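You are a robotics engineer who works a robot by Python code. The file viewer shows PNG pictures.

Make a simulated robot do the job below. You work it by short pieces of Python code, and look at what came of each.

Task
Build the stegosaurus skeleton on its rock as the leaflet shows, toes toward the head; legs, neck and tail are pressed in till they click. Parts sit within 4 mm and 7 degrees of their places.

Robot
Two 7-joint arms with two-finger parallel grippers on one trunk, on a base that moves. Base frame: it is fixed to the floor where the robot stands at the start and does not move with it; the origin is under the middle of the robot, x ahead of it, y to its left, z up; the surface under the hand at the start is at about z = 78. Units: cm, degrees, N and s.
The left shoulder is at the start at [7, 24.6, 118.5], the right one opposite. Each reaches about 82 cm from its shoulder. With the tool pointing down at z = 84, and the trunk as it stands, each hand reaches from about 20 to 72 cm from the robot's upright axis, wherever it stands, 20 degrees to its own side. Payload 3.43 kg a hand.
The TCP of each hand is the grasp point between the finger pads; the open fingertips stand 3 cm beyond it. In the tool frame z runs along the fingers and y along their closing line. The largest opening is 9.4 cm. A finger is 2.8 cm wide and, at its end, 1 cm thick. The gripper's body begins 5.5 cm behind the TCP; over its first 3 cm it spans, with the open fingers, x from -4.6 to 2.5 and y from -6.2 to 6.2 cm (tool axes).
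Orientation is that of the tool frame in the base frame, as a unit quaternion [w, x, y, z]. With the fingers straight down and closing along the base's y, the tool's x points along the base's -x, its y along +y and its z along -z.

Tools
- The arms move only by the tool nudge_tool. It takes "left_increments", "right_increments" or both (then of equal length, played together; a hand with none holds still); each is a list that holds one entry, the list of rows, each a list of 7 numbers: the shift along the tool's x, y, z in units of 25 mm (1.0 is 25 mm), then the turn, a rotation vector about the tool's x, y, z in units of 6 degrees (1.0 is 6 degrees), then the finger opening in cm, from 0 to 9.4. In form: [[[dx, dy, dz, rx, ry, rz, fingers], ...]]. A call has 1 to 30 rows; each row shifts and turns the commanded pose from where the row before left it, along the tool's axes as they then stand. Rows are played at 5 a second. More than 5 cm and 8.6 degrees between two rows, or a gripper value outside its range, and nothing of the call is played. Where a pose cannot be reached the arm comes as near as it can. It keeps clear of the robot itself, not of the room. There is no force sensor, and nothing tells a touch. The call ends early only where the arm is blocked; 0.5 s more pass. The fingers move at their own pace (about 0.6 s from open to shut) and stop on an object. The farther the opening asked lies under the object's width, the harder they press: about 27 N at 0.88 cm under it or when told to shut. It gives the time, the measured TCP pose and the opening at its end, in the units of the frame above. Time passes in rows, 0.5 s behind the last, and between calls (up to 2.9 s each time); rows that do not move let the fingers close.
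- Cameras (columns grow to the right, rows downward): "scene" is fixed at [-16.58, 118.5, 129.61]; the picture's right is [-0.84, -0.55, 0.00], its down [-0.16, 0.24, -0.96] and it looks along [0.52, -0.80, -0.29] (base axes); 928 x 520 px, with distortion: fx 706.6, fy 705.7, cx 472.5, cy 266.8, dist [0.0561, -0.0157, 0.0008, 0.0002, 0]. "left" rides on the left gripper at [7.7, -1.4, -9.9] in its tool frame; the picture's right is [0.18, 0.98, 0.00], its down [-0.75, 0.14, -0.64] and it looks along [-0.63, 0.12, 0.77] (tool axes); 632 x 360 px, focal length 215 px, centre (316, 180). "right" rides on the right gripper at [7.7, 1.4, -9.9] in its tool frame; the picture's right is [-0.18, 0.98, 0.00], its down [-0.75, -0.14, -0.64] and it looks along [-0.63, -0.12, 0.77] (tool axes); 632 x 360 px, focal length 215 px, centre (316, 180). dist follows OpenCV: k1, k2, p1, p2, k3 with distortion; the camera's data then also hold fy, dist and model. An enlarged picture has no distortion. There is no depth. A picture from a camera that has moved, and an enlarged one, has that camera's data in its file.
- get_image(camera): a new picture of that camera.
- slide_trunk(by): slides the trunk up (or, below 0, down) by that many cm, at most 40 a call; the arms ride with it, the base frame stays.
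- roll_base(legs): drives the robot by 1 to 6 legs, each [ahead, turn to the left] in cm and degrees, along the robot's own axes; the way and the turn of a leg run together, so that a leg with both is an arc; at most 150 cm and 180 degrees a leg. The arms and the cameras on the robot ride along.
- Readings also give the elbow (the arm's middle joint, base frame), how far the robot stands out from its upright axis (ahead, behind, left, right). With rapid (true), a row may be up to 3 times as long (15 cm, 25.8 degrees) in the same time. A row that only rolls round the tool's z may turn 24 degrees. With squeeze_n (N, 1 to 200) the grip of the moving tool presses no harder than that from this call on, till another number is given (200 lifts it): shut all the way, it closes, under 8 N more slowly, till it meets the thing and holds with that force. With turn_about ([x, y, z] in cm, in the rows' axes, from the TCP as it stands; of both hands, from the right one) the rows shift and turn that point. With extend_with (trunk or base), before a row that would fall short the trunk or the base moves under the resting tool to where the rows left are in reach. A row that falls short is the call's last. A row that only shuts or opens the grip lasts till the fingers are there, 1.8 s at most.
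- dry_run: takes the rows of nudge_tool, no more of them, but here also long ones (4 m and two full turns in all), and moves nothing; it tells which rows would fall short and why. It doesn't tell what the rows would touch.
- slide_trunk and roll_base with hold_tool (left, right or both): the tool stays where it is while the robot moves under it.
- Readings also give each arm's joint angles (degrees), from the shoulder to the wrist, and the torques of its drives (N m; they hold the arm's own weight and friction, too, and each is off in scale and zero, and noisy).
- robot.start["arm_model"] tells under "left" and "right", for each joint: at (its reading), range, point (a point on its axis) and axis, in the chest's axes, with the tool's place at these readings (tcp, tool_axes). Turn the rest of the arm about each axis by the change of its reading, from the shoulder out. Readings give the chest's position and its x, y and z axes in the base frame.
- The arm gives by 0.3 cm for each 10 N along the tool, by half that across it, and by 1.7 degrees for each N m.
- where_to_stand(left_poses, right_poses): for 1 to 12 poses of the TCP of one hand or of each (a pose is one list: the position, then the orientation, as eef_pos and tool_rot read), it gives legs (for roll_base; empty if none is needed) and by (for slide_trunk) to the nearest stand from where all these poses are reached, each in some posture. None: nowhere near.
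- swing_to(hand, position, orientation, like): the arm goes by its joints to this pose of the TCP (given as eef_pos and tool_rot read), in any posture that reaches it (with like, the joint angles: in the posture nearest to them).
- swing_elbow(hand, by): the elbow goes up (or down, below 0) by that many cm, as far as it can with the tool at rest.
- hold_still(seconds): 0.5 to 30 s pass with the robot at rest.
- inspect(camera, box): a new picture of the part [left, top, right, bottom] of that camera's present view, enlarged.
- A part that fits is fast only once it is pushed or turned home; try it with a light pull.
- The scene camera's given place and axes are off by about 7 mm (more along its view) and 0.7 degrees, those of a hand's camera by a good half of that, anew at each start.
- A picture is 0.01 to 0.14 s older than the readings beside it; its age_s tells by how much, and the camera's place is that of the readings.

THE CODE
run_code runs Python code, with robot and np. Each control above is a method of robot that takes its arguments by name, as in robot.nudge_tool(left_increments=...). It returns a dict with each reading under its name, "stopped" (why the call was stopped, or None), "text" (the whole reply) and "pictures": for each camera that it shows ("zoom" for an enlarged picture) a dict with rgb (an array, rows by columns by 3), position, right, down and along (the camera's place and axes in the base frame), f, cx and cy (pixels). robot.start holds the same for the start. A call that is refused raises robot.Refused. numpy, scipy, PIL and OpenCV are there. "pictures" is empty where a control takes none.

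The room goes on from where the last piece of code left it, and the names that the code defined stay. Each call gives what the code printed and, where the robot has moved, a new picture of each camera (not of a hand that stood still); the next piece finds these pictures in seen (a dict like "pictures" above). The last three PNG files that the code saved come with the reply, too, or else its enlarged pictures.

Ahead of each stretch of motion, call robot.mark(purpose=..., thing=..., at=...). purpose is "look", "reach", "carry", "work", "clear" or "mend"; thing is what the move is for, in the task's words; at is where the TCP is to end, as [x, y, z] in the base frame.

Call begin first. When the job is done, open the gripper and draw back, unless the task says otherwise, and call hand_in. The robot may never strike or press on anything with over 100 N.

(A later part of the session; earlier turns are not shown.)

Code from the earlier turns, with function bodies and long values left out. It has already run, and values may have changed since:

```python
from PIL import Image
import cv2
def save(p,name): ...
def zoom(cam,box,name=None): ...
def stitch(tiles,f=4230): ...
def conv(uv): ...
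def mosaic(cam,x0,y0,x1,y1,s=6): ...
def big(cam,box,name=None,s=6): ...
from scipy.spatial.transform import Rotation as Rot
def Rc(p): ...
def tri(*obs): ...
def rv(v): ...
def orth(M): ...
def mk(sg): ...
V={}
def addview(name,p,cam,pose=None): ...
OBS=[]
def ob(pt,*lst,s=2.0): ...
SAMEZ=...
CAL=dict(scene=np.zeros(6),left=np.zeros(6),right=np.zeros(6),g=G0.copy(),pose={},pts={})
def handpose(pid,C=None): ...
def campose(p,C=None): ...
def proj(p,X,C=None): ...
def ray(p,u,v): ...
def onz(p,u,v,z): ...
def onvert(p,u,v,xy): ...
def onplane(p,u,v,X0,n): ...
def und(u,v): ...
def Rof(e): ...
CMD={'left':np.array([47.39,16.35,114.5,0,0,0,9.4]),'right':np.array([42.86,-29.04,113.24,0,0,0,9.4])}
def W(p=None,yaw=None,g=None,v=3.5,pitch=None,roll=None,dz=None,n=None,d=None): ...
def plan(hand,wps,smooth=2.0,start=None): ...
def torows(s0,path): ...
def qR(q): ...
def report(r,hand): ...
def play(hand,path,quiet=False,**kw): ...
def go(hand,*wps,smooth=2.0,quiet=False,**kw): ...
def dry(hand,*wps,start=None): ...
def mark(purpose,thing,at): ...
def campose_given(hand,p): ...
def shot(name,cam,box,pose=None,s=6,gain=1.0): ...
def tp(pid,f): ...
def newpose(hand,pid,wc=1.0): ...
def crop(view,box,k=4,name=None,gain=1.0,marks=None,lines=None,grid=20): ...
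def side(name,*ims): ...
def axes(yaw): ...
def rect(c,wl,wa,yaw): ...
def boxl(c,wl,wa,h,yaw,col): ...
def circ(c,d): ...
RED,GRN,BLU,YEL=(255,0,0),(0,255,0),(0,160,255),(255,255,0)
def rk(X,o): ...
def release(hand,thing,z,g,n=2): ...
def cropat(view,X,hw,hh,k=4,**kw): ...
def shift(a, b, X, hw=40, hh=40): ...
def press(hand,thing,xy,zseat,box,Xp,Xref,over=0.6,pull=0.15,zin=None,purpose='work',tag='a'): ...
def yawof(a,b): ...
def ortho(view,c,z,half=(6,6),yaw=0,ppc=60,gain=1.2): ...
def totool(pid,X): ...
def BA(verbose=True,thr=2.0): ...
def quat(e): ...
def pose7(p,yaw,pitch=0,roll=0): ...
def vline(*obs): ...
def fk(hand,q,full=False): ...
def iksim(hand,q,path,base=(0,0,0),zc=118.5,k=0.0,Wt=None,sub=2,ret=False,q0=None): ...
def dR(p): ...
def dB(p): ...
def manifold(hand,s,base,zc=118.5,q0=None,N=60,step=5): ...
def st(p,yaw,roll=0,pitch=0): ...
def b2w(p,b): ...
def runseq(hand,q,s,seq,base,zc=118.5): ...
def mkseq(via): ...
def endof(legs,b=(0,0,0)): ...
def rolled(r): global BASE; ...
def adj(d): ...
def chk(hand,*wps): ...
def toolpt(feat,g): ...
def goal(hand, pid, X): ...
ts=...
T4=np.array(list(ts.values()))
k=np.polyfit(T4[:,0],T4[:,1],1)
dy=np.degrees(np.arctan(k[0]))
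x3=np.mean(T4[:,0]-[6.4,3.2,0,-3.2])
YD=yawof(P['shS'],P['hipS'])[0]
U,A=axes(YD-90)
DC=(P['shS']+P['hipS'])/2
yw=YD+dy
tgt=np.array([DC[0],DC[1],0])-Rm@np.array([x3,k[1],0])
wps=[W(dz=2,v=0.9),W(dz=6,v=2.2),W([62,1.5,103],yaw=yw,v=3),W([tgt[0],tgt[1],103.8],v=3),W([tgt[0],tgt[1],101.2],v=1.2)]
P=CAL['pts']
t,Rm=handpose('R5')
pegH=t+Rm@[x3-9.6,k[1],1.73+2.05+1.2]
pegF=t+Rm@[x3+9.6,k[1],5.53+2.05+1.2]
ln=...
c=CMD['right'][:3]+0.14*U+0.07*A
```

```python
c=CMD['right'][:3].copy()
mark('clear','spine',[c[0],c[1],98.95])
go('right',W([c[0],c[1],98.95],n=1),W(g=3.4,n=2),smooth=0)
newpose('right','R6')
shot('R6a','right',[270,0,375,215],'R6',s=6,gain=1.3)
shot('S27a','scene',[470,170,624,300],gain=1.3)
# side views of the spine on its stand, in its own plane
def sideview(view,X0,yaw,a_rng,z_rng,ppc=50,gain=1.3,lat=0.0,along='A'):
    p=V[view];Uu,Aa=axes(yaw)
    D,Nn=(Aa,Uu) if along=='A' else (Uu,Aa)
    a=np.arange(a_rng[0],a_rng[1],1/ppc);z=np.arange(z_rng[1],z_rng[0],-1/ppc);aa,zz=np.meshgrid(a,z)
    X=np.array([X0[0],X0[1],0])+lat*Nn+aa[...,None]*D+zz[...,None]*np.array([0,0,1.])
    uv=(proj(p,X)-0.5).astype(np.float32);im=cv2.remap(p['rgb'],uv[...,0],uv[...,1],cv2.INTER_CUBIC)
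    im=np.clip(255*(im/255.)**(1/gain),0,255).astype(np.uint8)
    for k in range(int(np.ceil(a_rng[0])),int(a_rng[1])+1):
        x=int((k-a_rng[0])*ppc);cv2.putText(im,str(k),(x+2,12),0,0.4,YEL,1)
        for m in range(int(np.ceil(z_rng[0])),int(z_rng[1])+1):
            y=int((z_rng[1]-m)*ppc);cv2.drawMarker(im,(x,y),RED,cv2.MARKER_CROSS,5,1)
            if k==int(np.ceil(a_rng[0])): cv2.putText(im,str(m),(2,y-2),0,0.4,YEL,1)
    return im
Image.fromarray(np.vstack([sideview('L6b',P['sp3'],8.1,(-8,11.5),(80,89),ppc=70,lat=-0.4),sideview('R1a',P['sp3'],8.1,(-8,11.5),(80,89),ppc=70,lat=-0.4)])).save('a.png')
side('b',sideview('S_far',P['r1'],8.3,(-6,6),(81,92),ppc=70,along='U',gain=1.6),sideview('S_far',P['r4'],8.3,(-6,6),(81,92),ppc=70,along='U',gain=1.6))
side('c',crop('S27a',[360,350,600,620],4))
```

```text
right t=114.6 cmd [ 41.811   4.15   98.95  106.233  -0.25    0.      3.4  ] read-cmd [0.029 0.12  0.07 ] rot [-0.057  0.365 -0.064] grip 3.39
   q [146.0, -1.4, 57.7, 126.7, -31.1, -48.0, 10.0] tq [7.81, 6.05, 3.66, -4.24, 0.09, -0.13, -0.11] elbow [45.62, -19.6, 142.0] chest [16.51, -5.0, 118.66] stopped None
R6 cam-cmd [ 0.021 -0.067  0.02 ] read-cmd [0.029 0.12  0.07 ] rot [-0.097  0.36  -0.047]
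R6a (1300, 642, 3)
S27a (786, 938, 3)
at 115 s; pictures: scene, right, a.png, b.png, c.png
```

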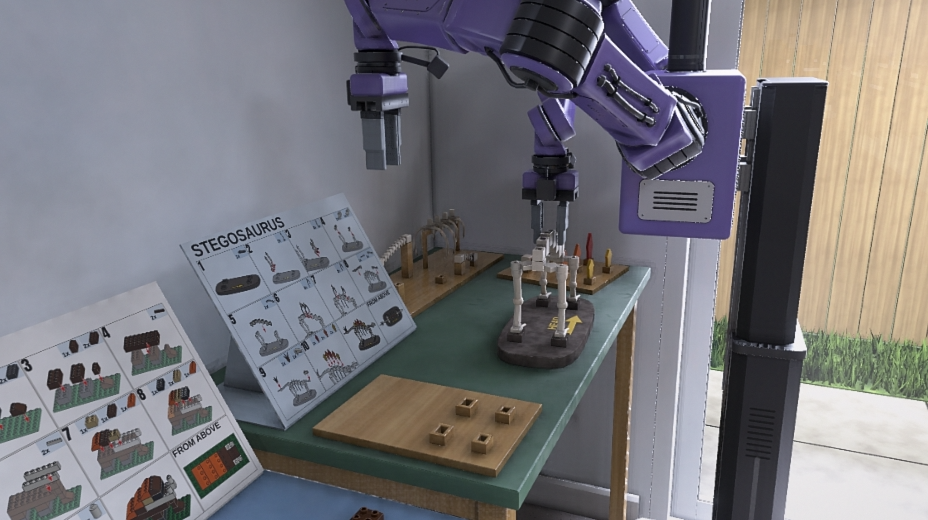

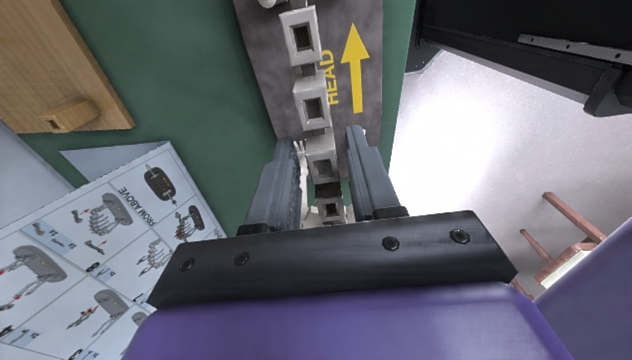

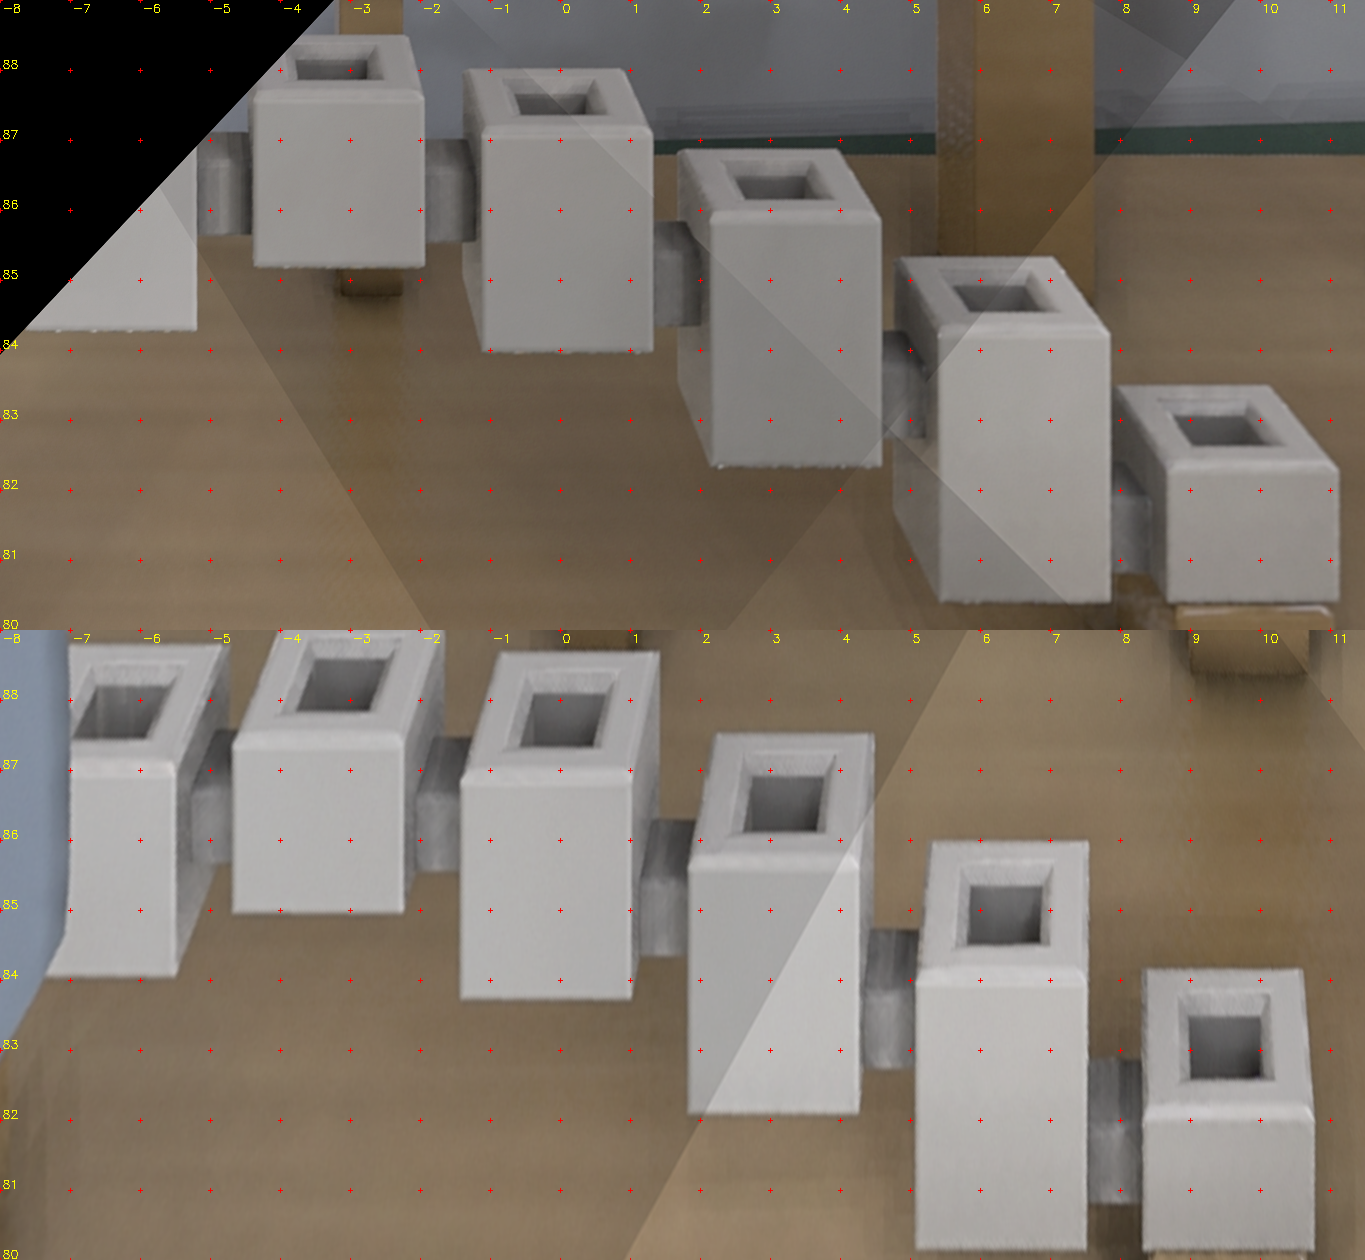

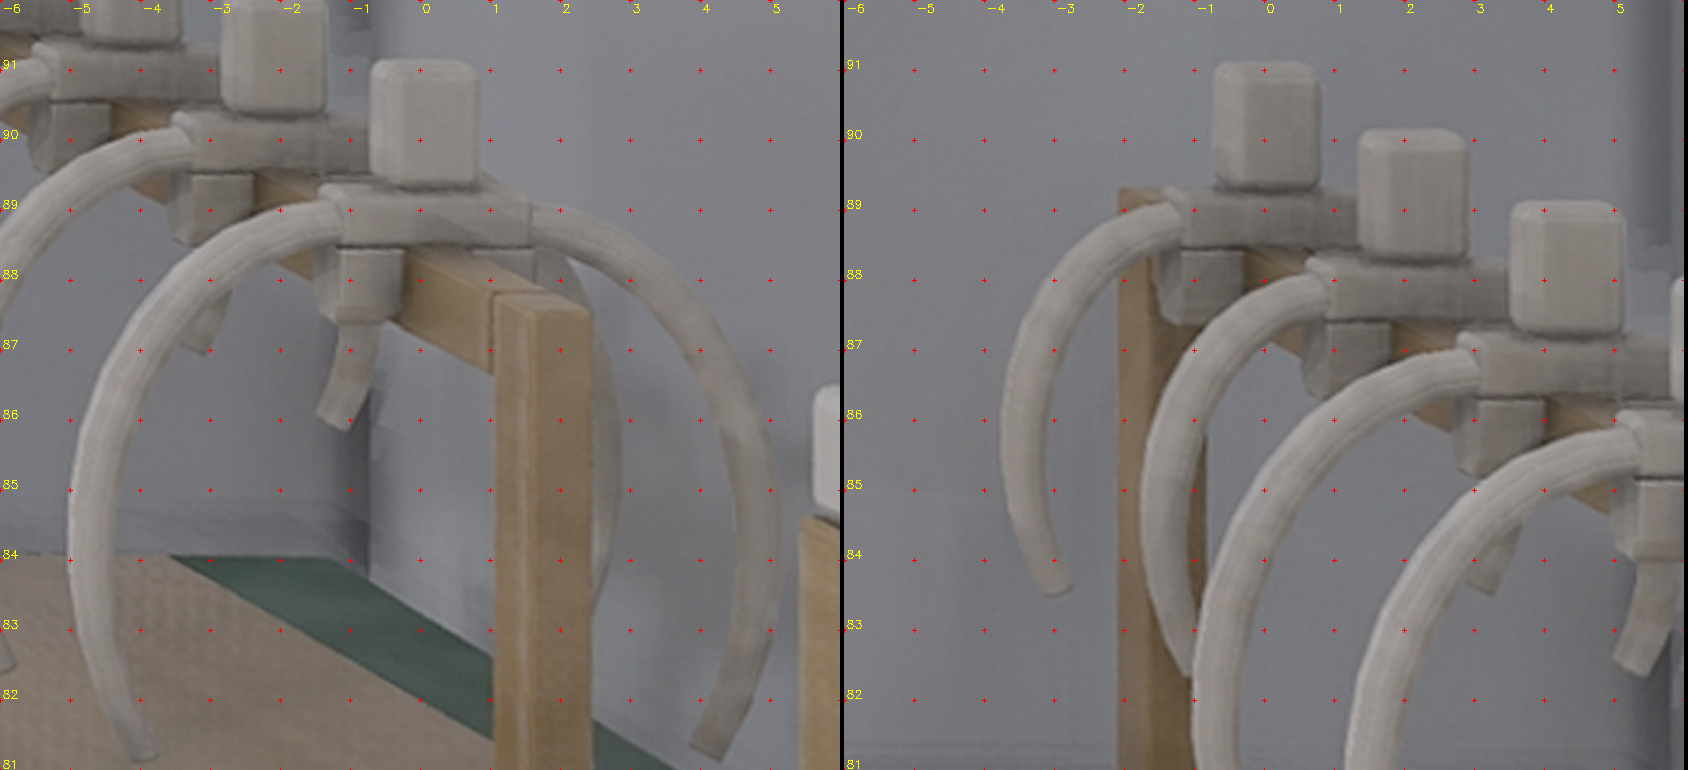

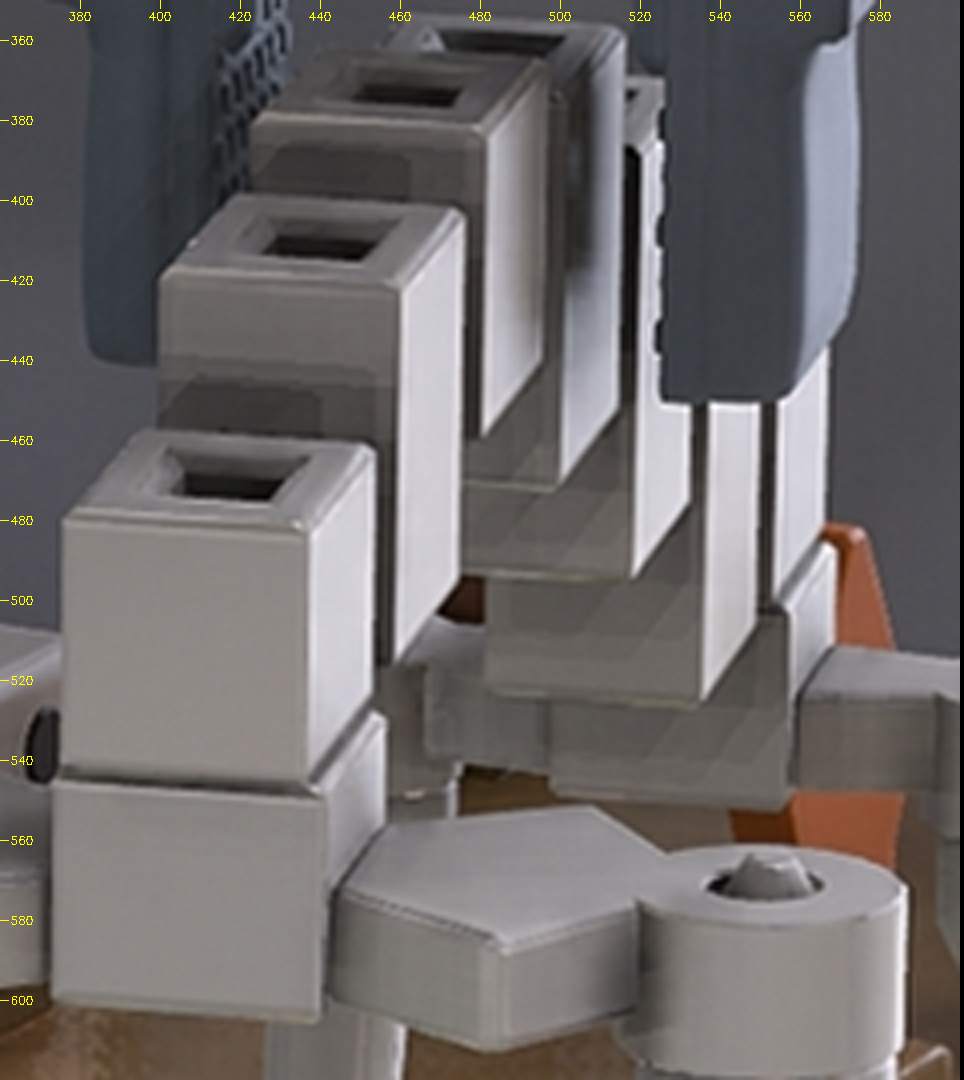

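```python
shot('R6b','right',[270,120,375,225],'R6',s=6,gain=1.6)
side('a',crop('R6a',[0,0,630,1290],1,gain=1.3,grid=100),crop('R6b',[0,0,630,620],1,gain=1.6,grid=100))
wps=[W(dz=6,v=2.2),W([68,0,104],yaw=98.3,pitch=0,g=3.2),W([86.45,-18.5,99]),W([86.45,-18.5,96.5],v=1.5)]
chk('right',*wps)
mark('reach','large rib',[86.45,-18.5,93.1])
go('right',*wps)
newpose('right','R7')
shot('R7a','right',[200,0,420,215],'R7',s=5,gain=1.3)
shot('S28a','scene',[370,150,524,280],gain=1.5)
Image.open('a.png').save('a2.png');Image.open('R7a.png').save('b2.png');Image.open('S28a.png').save('c2.png')
```

```text
R6b (640, 642, 3)
   path [110.  28.  40.  58. -28. -82. -46.] minmargin [ 21.  22.  86.  17. 133.  80. 126.] elbow [ 57. -32. 126.] wall 15.3 zmin 126.0 err 0.0
right t=119.4 cmd [ 86.45 -18.5   96.5   98.3    0.     0.     3.2 ] read-cmd [-0.03  0.1  -0.01] rot [-0.098  0.236  0.212] grip 3.27
   q [110.4, 27.6, 39.4, 57.0, -26.5, -82.4, -46.3] tq [17.52, -0.74, 5.22, -4.49, -0.03, 0.0, -0.1] elbow [57.39, -31.71, 125.49] chest [16.63, -5.0, 118.45] stopped None
R7 cam-cmd [ 0.128 -0.003 -0.028] read-cmd [-0.03  0.1  -0.01] rot [-0.036  0.281  0.179]
R7a (1085, 1110, 3)
S28a (786, 938, 3)
at 119 s; pictures: scene, right, a2.png, b2.png, c2.png
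```

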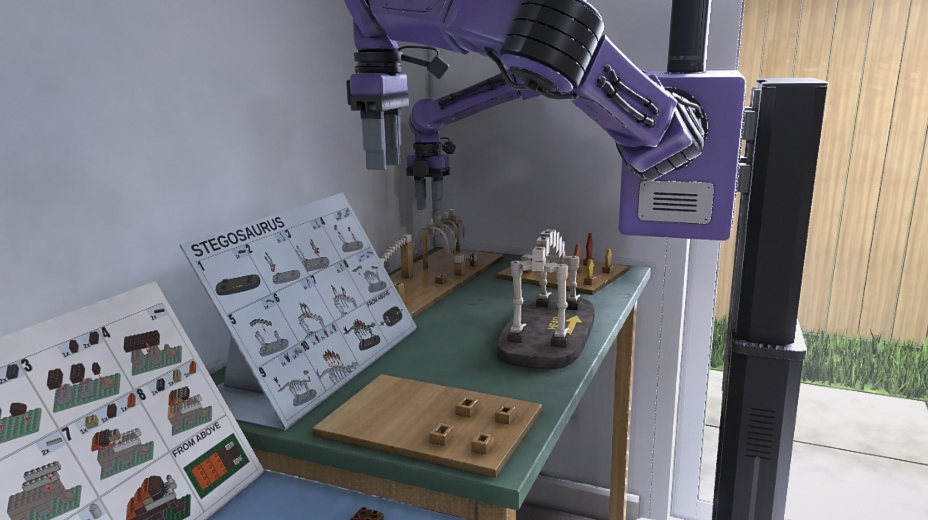

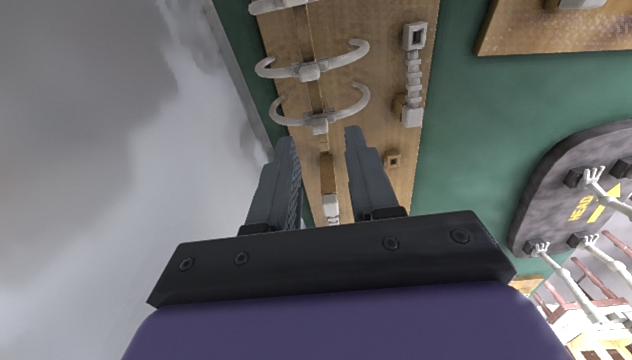

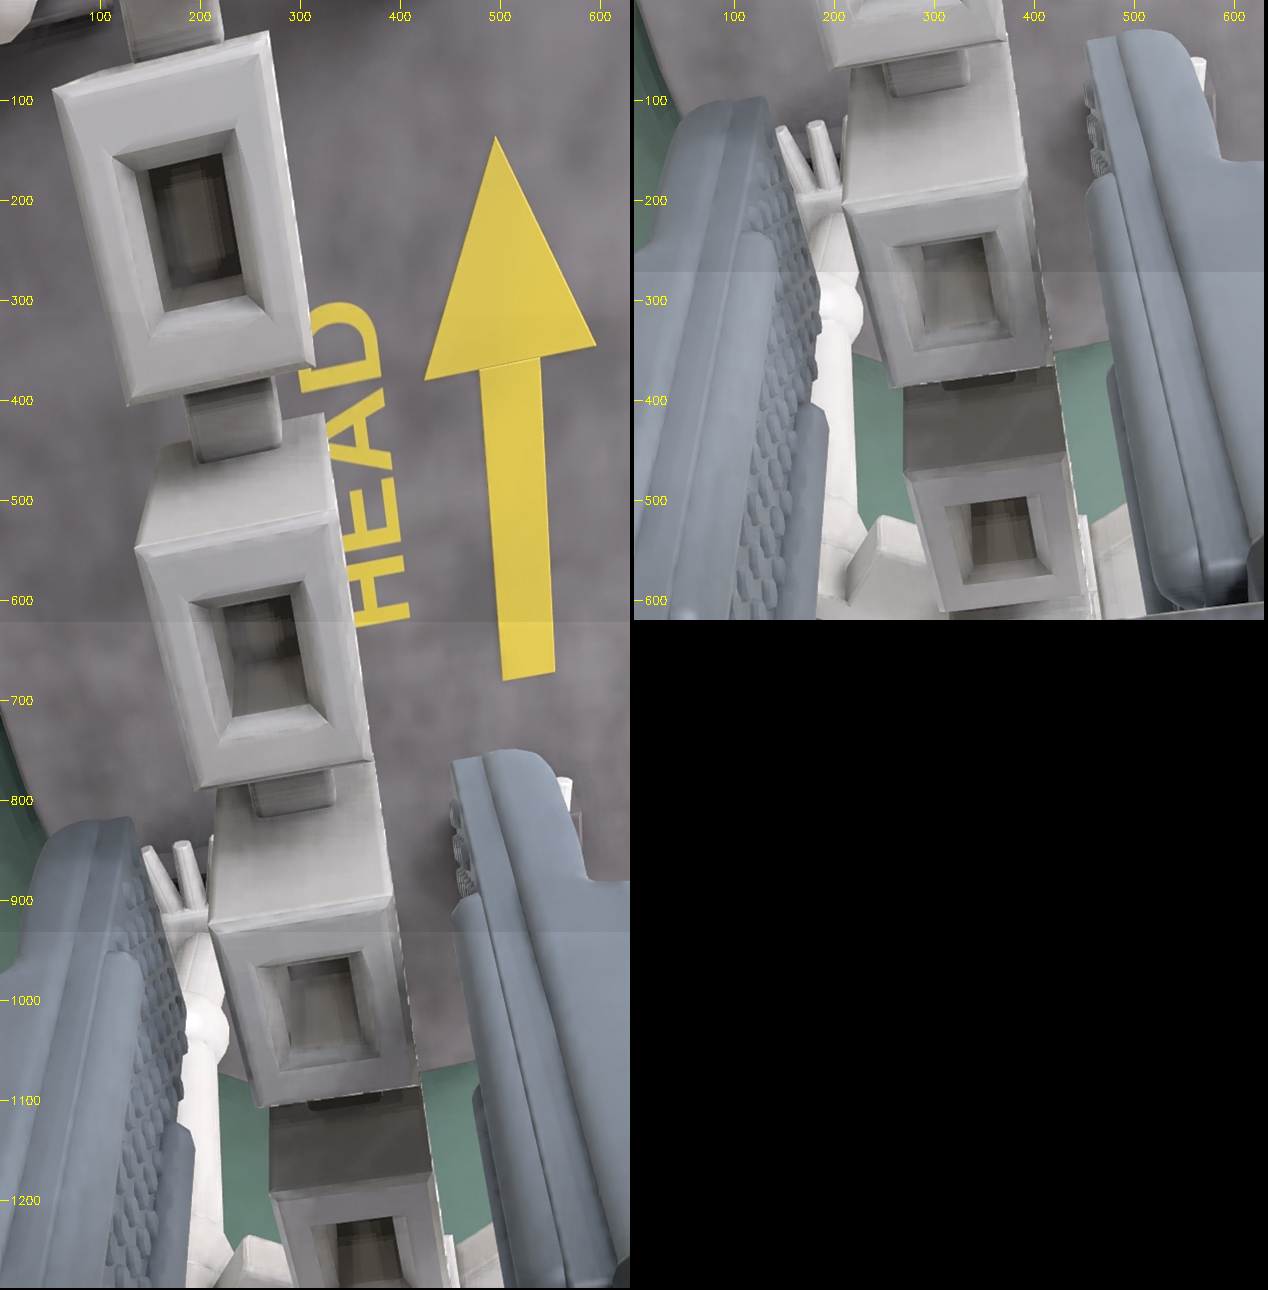

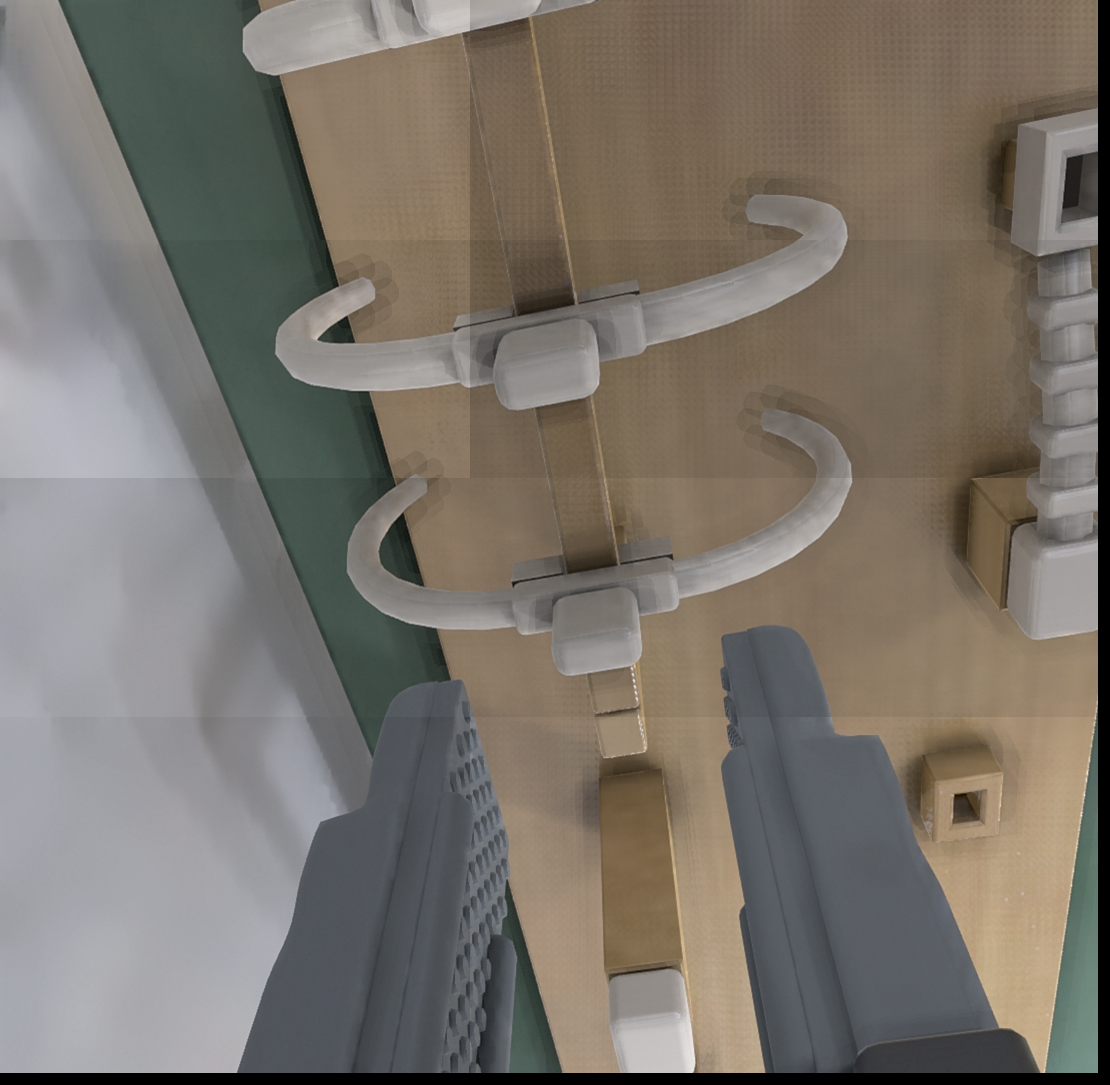

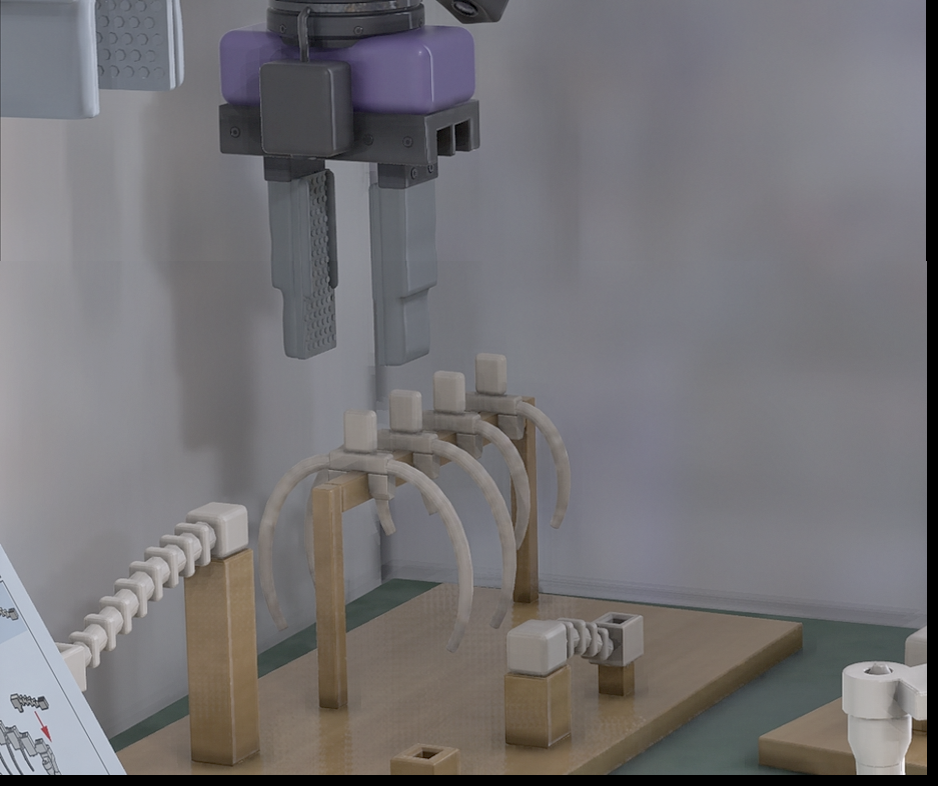

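```python
shot('R7b','right',[385,0,500,140],'R7',s=6,gain=1.0)
for f,uv in zip(['b1','b3','b4'],[(235,131),(368,140),(409,142)]): ob('T:R7:'+f,('S28a',*uv))
for f,uv in zip(['b1','b2','b3','b4'],[(338,146),(395,148),(538,153),(597,156)]): pass
ob('r1',('R7a',598,649),('S28a',360,412));ob('r2',('R7a',549,376),('S28a',405,392))
for n,uv in dict(aT=(496,136),aL=(424,380),aR=(596,345),aB1=(503,681),aB2=(555,671)).items(): ob(n,('R6a',*uv))
ob('d5',('R6a',189,231));ob('d4',('R6a',257,657));ob('d3',('R6a',320,1011),('S27a',486,360),s=3);ob('d2',('R6b',365,538),('S27a',460,372))
ob('d1',('S27a',439,410));ob('dH',('S27a',417,468))
BA();P=CAL['pts']
for n in ['r1','r2','r3','r4','d2','d3']: print(n,P[n],CAL['sd']['pts'][n])
print(totool('R7',P['r1']),handpose('R7')[0]-CMD['right'][:3])
DZ=P['d2'][2]-P['sp2'][2];print(DZ)
for n,uv,s in [('d5',(189,231),'sp5'),('d4',(257,657),'sp4')]: P[n]=onz(V['R6a'],*uv,P[s][2]+DZ)
for n in ['d2','d3','d4','d5']: print(n,rk(P[n],P['hipS']))
im=np.hstack([ortho('R7a',P['r2'],z,(2,1.5),8.3,ppc=150) for z in (91.08,89.33)])
im2=np.hstack([ortho('R6a',P['d4'],z,(2,2.5),YD-90,ppc=150) for z in (P['d4'][2],P['d5'][2])])
Image.fromarray(np.vstack([im,im2])).save('a.png')
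```

```text
R7b (850, 700, 3)
rms 0.46857749290039274
scene [ 0.001  0.01   0.045 -0.009 -0.315  0.607] [0.088 0.118 0.112 0.034 0.039 0.038]
left [ 0.363  0.025 -0.439 -0.048  0.516  0.441] [0.024 0.012 0.095 0.062 0.048 0.048]
right [ 0.115 -0.295  0.108  0.204 -0.022 -0.083] [0.025 0.013 0.095 0.079 0.062 0.057]
g [ 3.943  2.162  2.424 -6.374  1.361  3.019  0.097] [0.011 0.008 0.019 0.095 0.015 0.093 0.013]
  out ('R1b', 'pHF', 515, 975, 2.0) [1.047 4.139]
r1 [ 86.579 -18.63   90.993] [0.056 0.057 0.105]
r2 [ 87.123 -22.575  91.009] [0.056 0.055 0.106]
r3 [ 87.698 -26.563  91.   ] [0.137 0.104 0.109]
r4 [ 88.269 -30.531  91.004] [0.141 0.11  0.109]
d2 [40.887  7.192 98.804] [0.039 0.075 0.108]
d3 [41.76   4.029 98.43 ] [0.043 0.079 0.126]
[ 0.219 -0.06   5.5  ] [ 0.065  0.082 -0.007]
10.927596620508083
d2 [0.091 6.457 3.3  ]
d3 [0.061 9.739 2.926]
d4 [ 0.109 12.895  1.631]
d5 [ 0.106 16.057  0.019]
at 119 s; pictures: R7b.png, a.png
```

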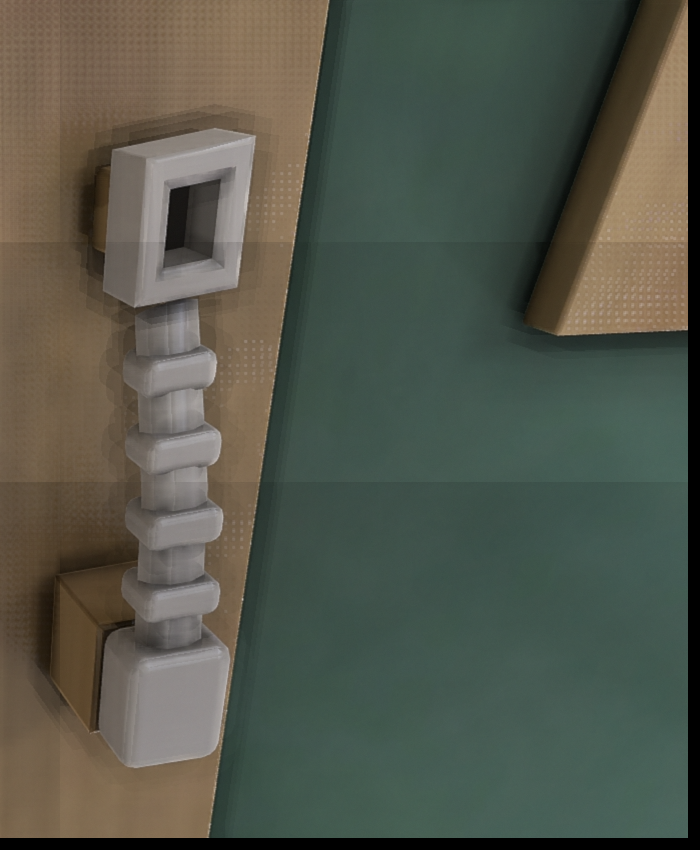

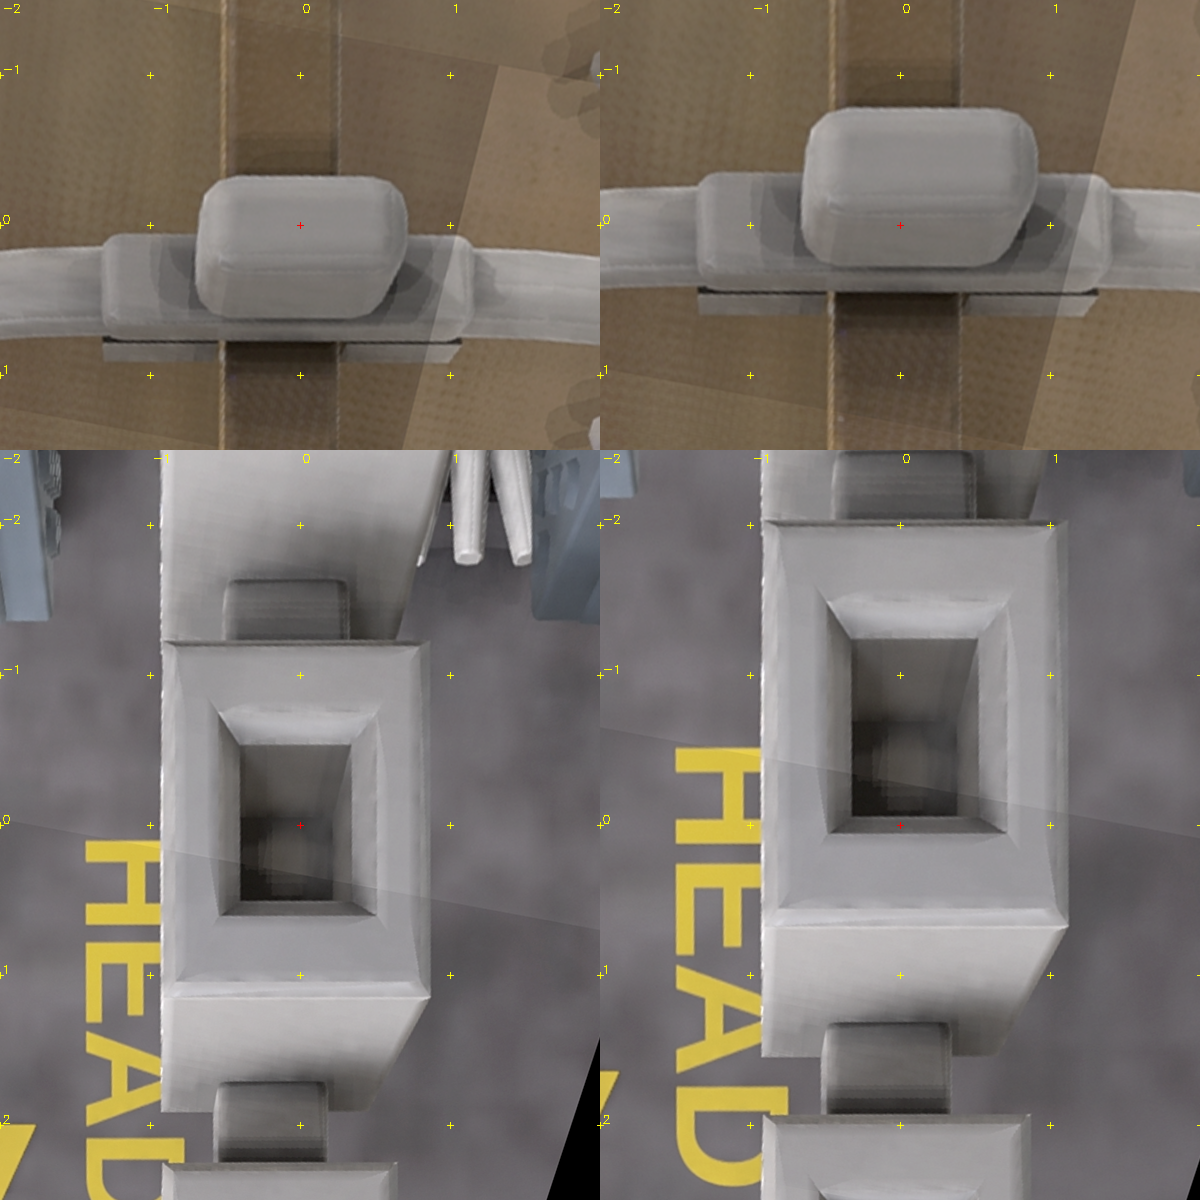

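```python
gp=goal('right','R7',[P['r1'][0],P['r1'][1],93.0]);print(gp)
go('right',W([gp[0],gp[1],95],v=1.0,yaw=98.1,g=2.8),W(gp,v=0.9),quiet=True)
go('right',W(g=0,n=1),smooth=0)
newpose('right','R8')
shot('R8a','right',[250,60,400,190],'R8',s=6,gain=1.3)
shot('S29a','scene',[370,170,524,280],gain=1.5)
```

```text
[ 86.515 -18.711  93.007]
right t=121.5 cmd [ 86.515 -18.711  93.007  98.1     0.      0.      0.   ] read-cmd [-0.025  0.181 -0.017] rot [-0.011  0.162 -0.235] grip 1.3
   q [106.7, 26.9, 38.6, 55.7, -27.8, -78.1, -47.8] tq [17.18, -1.37, 5.14, -4.15, 0.06, -0.13, -0.04] elbow [57.84, -31.25, 124.13] chest [16.63, -5.0, 118.45] stopped None
R8 cam-cmd [ 0.105 -0.041 -0.075] read-cmd [-0.025  0.181 -0.017] rot [-0.069  0.196 -0.186]
R8a (790, 910, 3)
S29a (667, 938, 3)
at 122 s; pictures: scene, right, R8a.png, S29a.png
```

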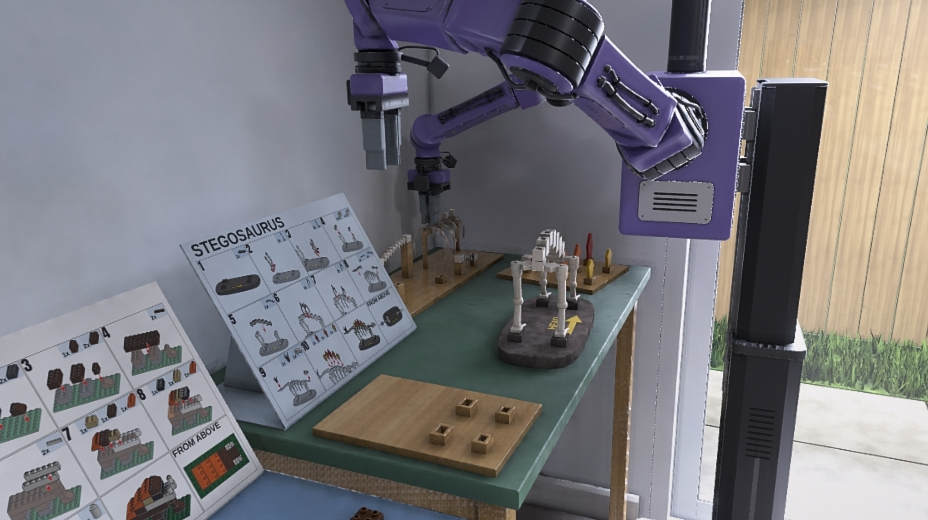

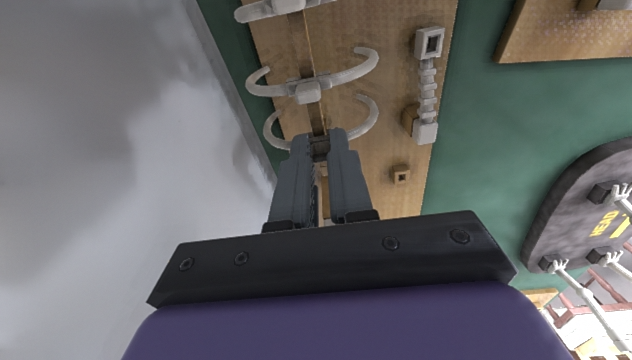

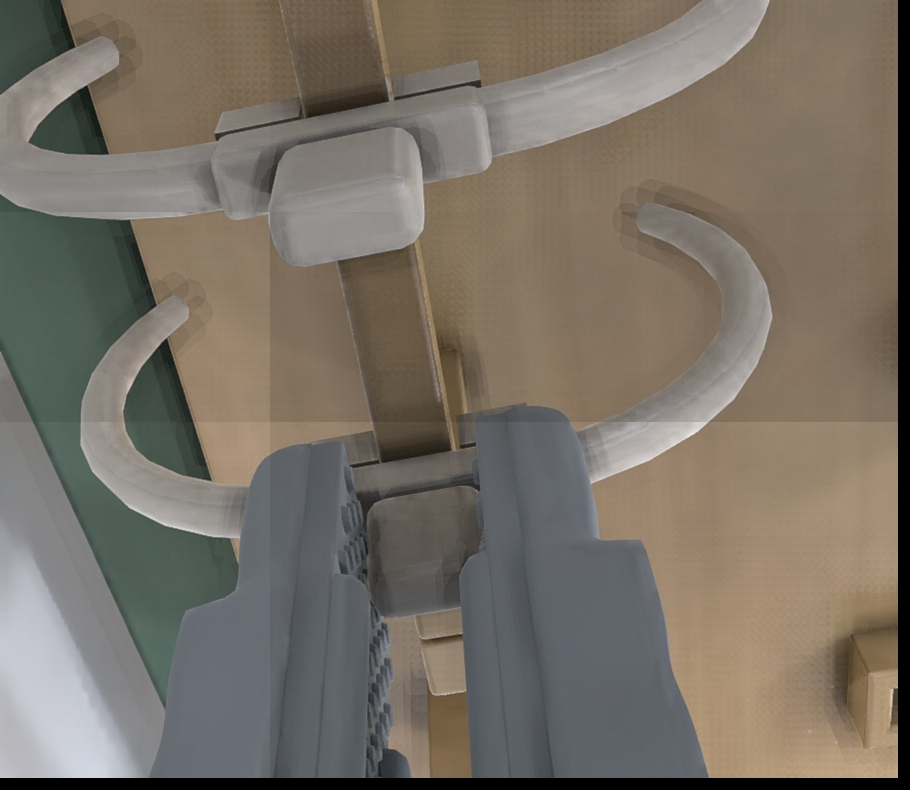

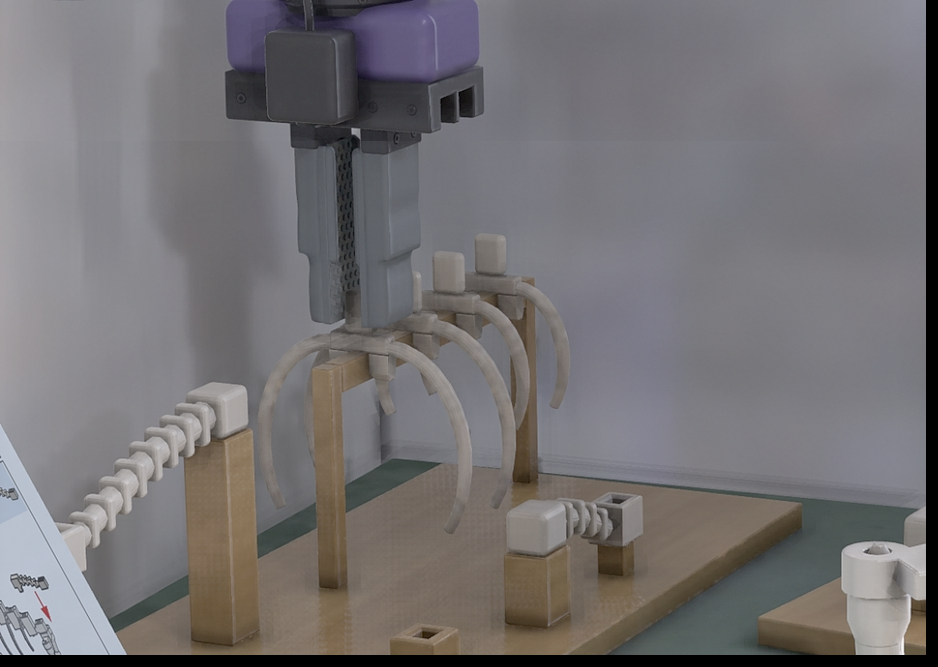

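```python
def tl(pid,*o):
    X,e=tri(*[(V[v],a,b) for v,a,b in o]);return totool(pid,X).round(2),e
def tz(view,u,v,zt):
    # point in the tool frame at depth zt along the tool
    p=V[view];t,Rm=handpose(p['pose']);return totool(p['pose'],onplane(p,u,v,t+Rm[:,2]*zt,Rm[:,2]))
ob('r2',('R8a',348,224));ob('neckS',('R7b',195,223));ob('T2a',('R7b',560,335))
for f,uv in zip(['b1','b3','b4'],[(241,99),(372,107),(412,109)]): ob('T:R8:'+f,('S29a',*uv))
BA(verbose=False);P=CAL['pts']
print(tl('R8',('R8a',645,217),('S29a',452,531)),tl('R8',('R8a',180,305),('S29a',281,504)))
print('tab back edge',tz('R8a',425,612,2.05),'cheeks',tz('R8a',312,443,5.5),tz('R8a',526,404,5.5),'crossbar front',tz('R8a',415,457,4.45))
def dpt(ax,lat=0.08,z=0): p=P['hipS']+A*(ax+0.05)+U*lat;return np.array([p[0],p[1],z])
g2=dpt(8.0)
wps=[W(dz=2,v=1.0),W(dz=9.5,v=2.8),W([68,0,110],yaw=YD),W([50,5,112.5]),W([g2[0],g2[1],112.5],v=3),W([g2[0],g2[1],105.0],v=2)]
chk('right',*wps)
mark('carry','large rib',[g2[0],g2[1],102])
go('right',*wps)
newpose('right','R9')
shot('R9a','right',[250,20,400,190],'R9',s=6,gain=1.3)
shot('S30a','scene',[470,160,624,290],gain=1.3)
```

```text
out ('R1b', 'pHF', 515, 975, 2.0) [1.018 4.187]
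(array([ 0.01,  3.84, 11.82]), [0.08, 0.08]) (array([ 0.01, -4.18, 11.52]), [0.07, 0.07])
tab back edge [-0.387 -0.121  2.05 ] cheeks [ 0.143 -1.475  5.5  ] [0.179 1.342 5.5  ] crossbar front [ 0.253 -0.098  4.45 ]
   path [154.   1.  62. 123. -16. -58.   5.] minmargin [ 12.  24.  82.  21. 136.  73. 124.] elbow [ 43. -21. 144.] wall 15.4 zmin 124.0 err 0.0
right t=127.5 cmd [ 41.315   5.658 105.    105.959   0.      0.      0.   ] read-cmd [0.155 0.112 0.01 ] rot [-0.022  0.16  -0.112] grip 1.3
   q [150.1, 2.7, 63.5, 122.8, -20.2, -60.0, 9.9] tq [7.55, 5.24, 3.8, -4.75, -0.11, 0.02, -0.09] elbow [44.48, -21.91, 143.35] chest [16.43, -4.99, 118.51] stopped None
R9 cam-cmd [ 0.065  0.001 -0.044] read-cmd [0.155 0.112 0.01 ] rot [-0.074  0.181 -0.148]
R9a (1030, 910, 3)
S30a (786, 938, 3)
at 128 s; pictures: scene, right, R9a.png, S30a.png
```

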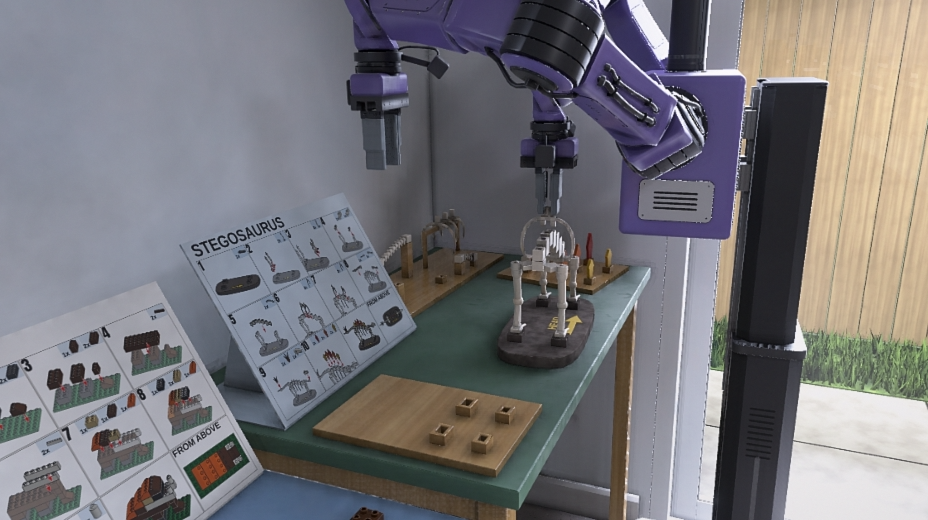

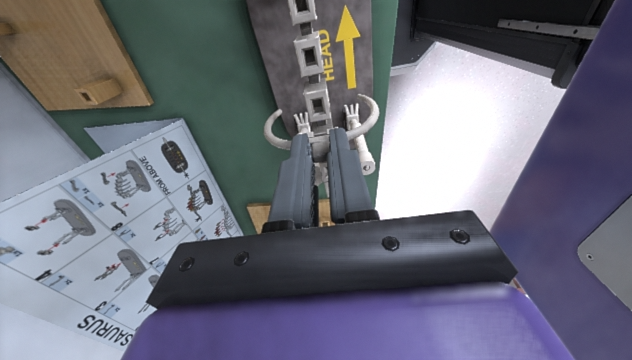

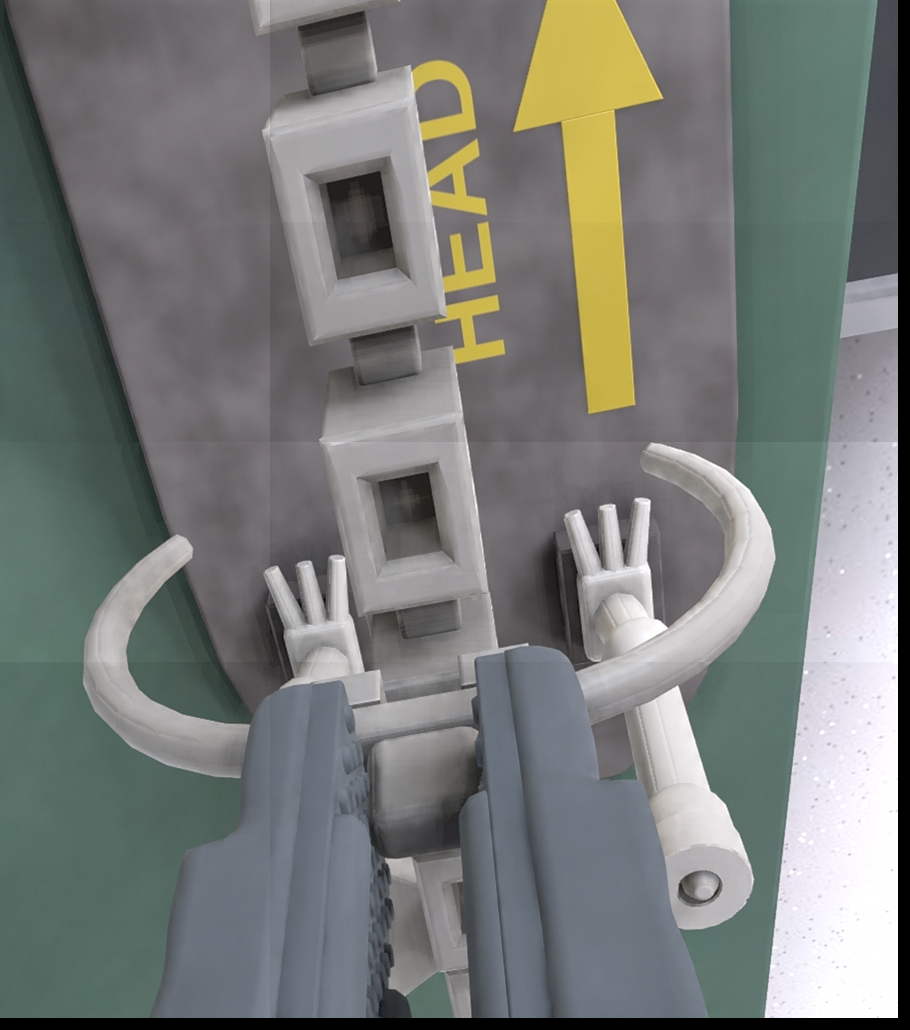

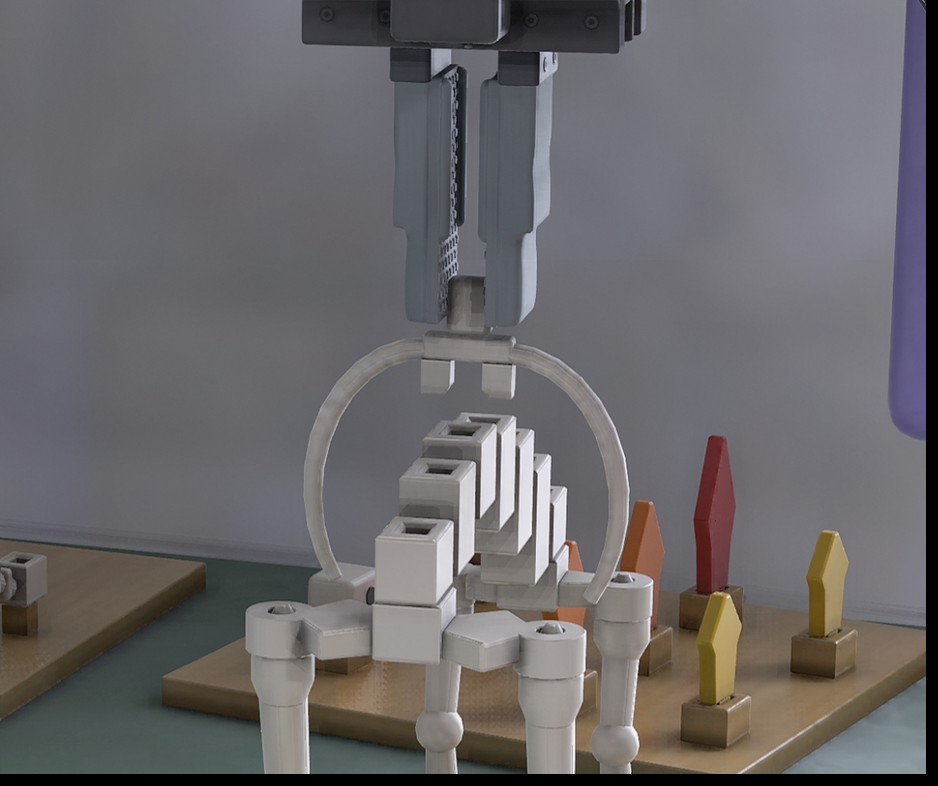

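```python
for n,uv in dict(aL=(513,131),aR=(663,98),aB1=(589,414),aB2=(635,405),pHN=(703,889),d4=(358,225),d3=(406,524)).items(): ob(n,('R9a',*uv))
for f,uv in zip(['b1','b2','b3','b4'],[(327,14),(385,16),(531,20),(591,22)]): ob('T:R9:'+f,('S30a',*uv))
BA(verbose=False);P=CAL['pts']
for n in ['d2','d3','d4']: print(n,rk(P[n],P['hipS']))
print(handpose('R9')[0]-CMD['right'][:3])
print(tl('R9',('R9a',650,458),('S30a',592,601)),tl('R9',('R9a',184,546),('S30a',334,579)))
ZB=np.array([86.47,87.5,87.89,87.41,86.22,84.61,82.7])+10.95
def spine_lines(ks=range(7)):
    ln=[]
    for i in ks: ln.append((rect(dpt(3.2*i,z=ZB[i]-0.05),1.8,2.4 if 0<i<6 else 2.2,YD-90),GRN))
    return ln
def rib_lines(pid,x0,y0,ztop,roll=0,pitch=0):
    t,Rm=handpose(pid);Rr=rv([roll,pitch,0]);f=lambda x,y,z:t+Rm@(np.array([x0,y0,ztop])+Rr@np.array([x,y,z]))
    ln=[]
    for (ya,yb,za,zb) in [(-.68,.68,0,1.75),(-1.38,1.38,1.75,2.5),(-1.38,-.45,2.5,3.55),(.45,1.38,2.5,3.55)]:
        for x,col in ((0.33,RED),(-0.33,BLU)): ln.append(([f(x,ya,za),f(x,yb,za),f(x,yb,zb),f(x,ya,zb),f(x,ya,za)],col))
    return ln,f
rl,f=rib_lines('R9',-0.06,0.0,2.0,roll=1.2)
print('cheek centre',rk(f(0,0,3.55),dpt(8.0)))
side('a',crop('R9a',[290,400,560,880],2,lines=spine_lines()+rl,gain=1.2),crop('S30a',[400,260,560,490],4,lines=spine_lines()+rl,gain=1.2))
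```

```text
d2 [0.095 6.399 3.319]
d3 [0.092 9.611 2.887]
d4 [ 0.105 12.851  1.639]
[0.092 0.018 0.074]
(array([-0.04,  3.9 , 11.79]), [0.06, 0.06]) (array([-0.04, -4.13, 11.66]), [0.05, 0.05])
cheek centre [ 0.146 -0.058 99.524]
at 128 s; pictures: a.png
```

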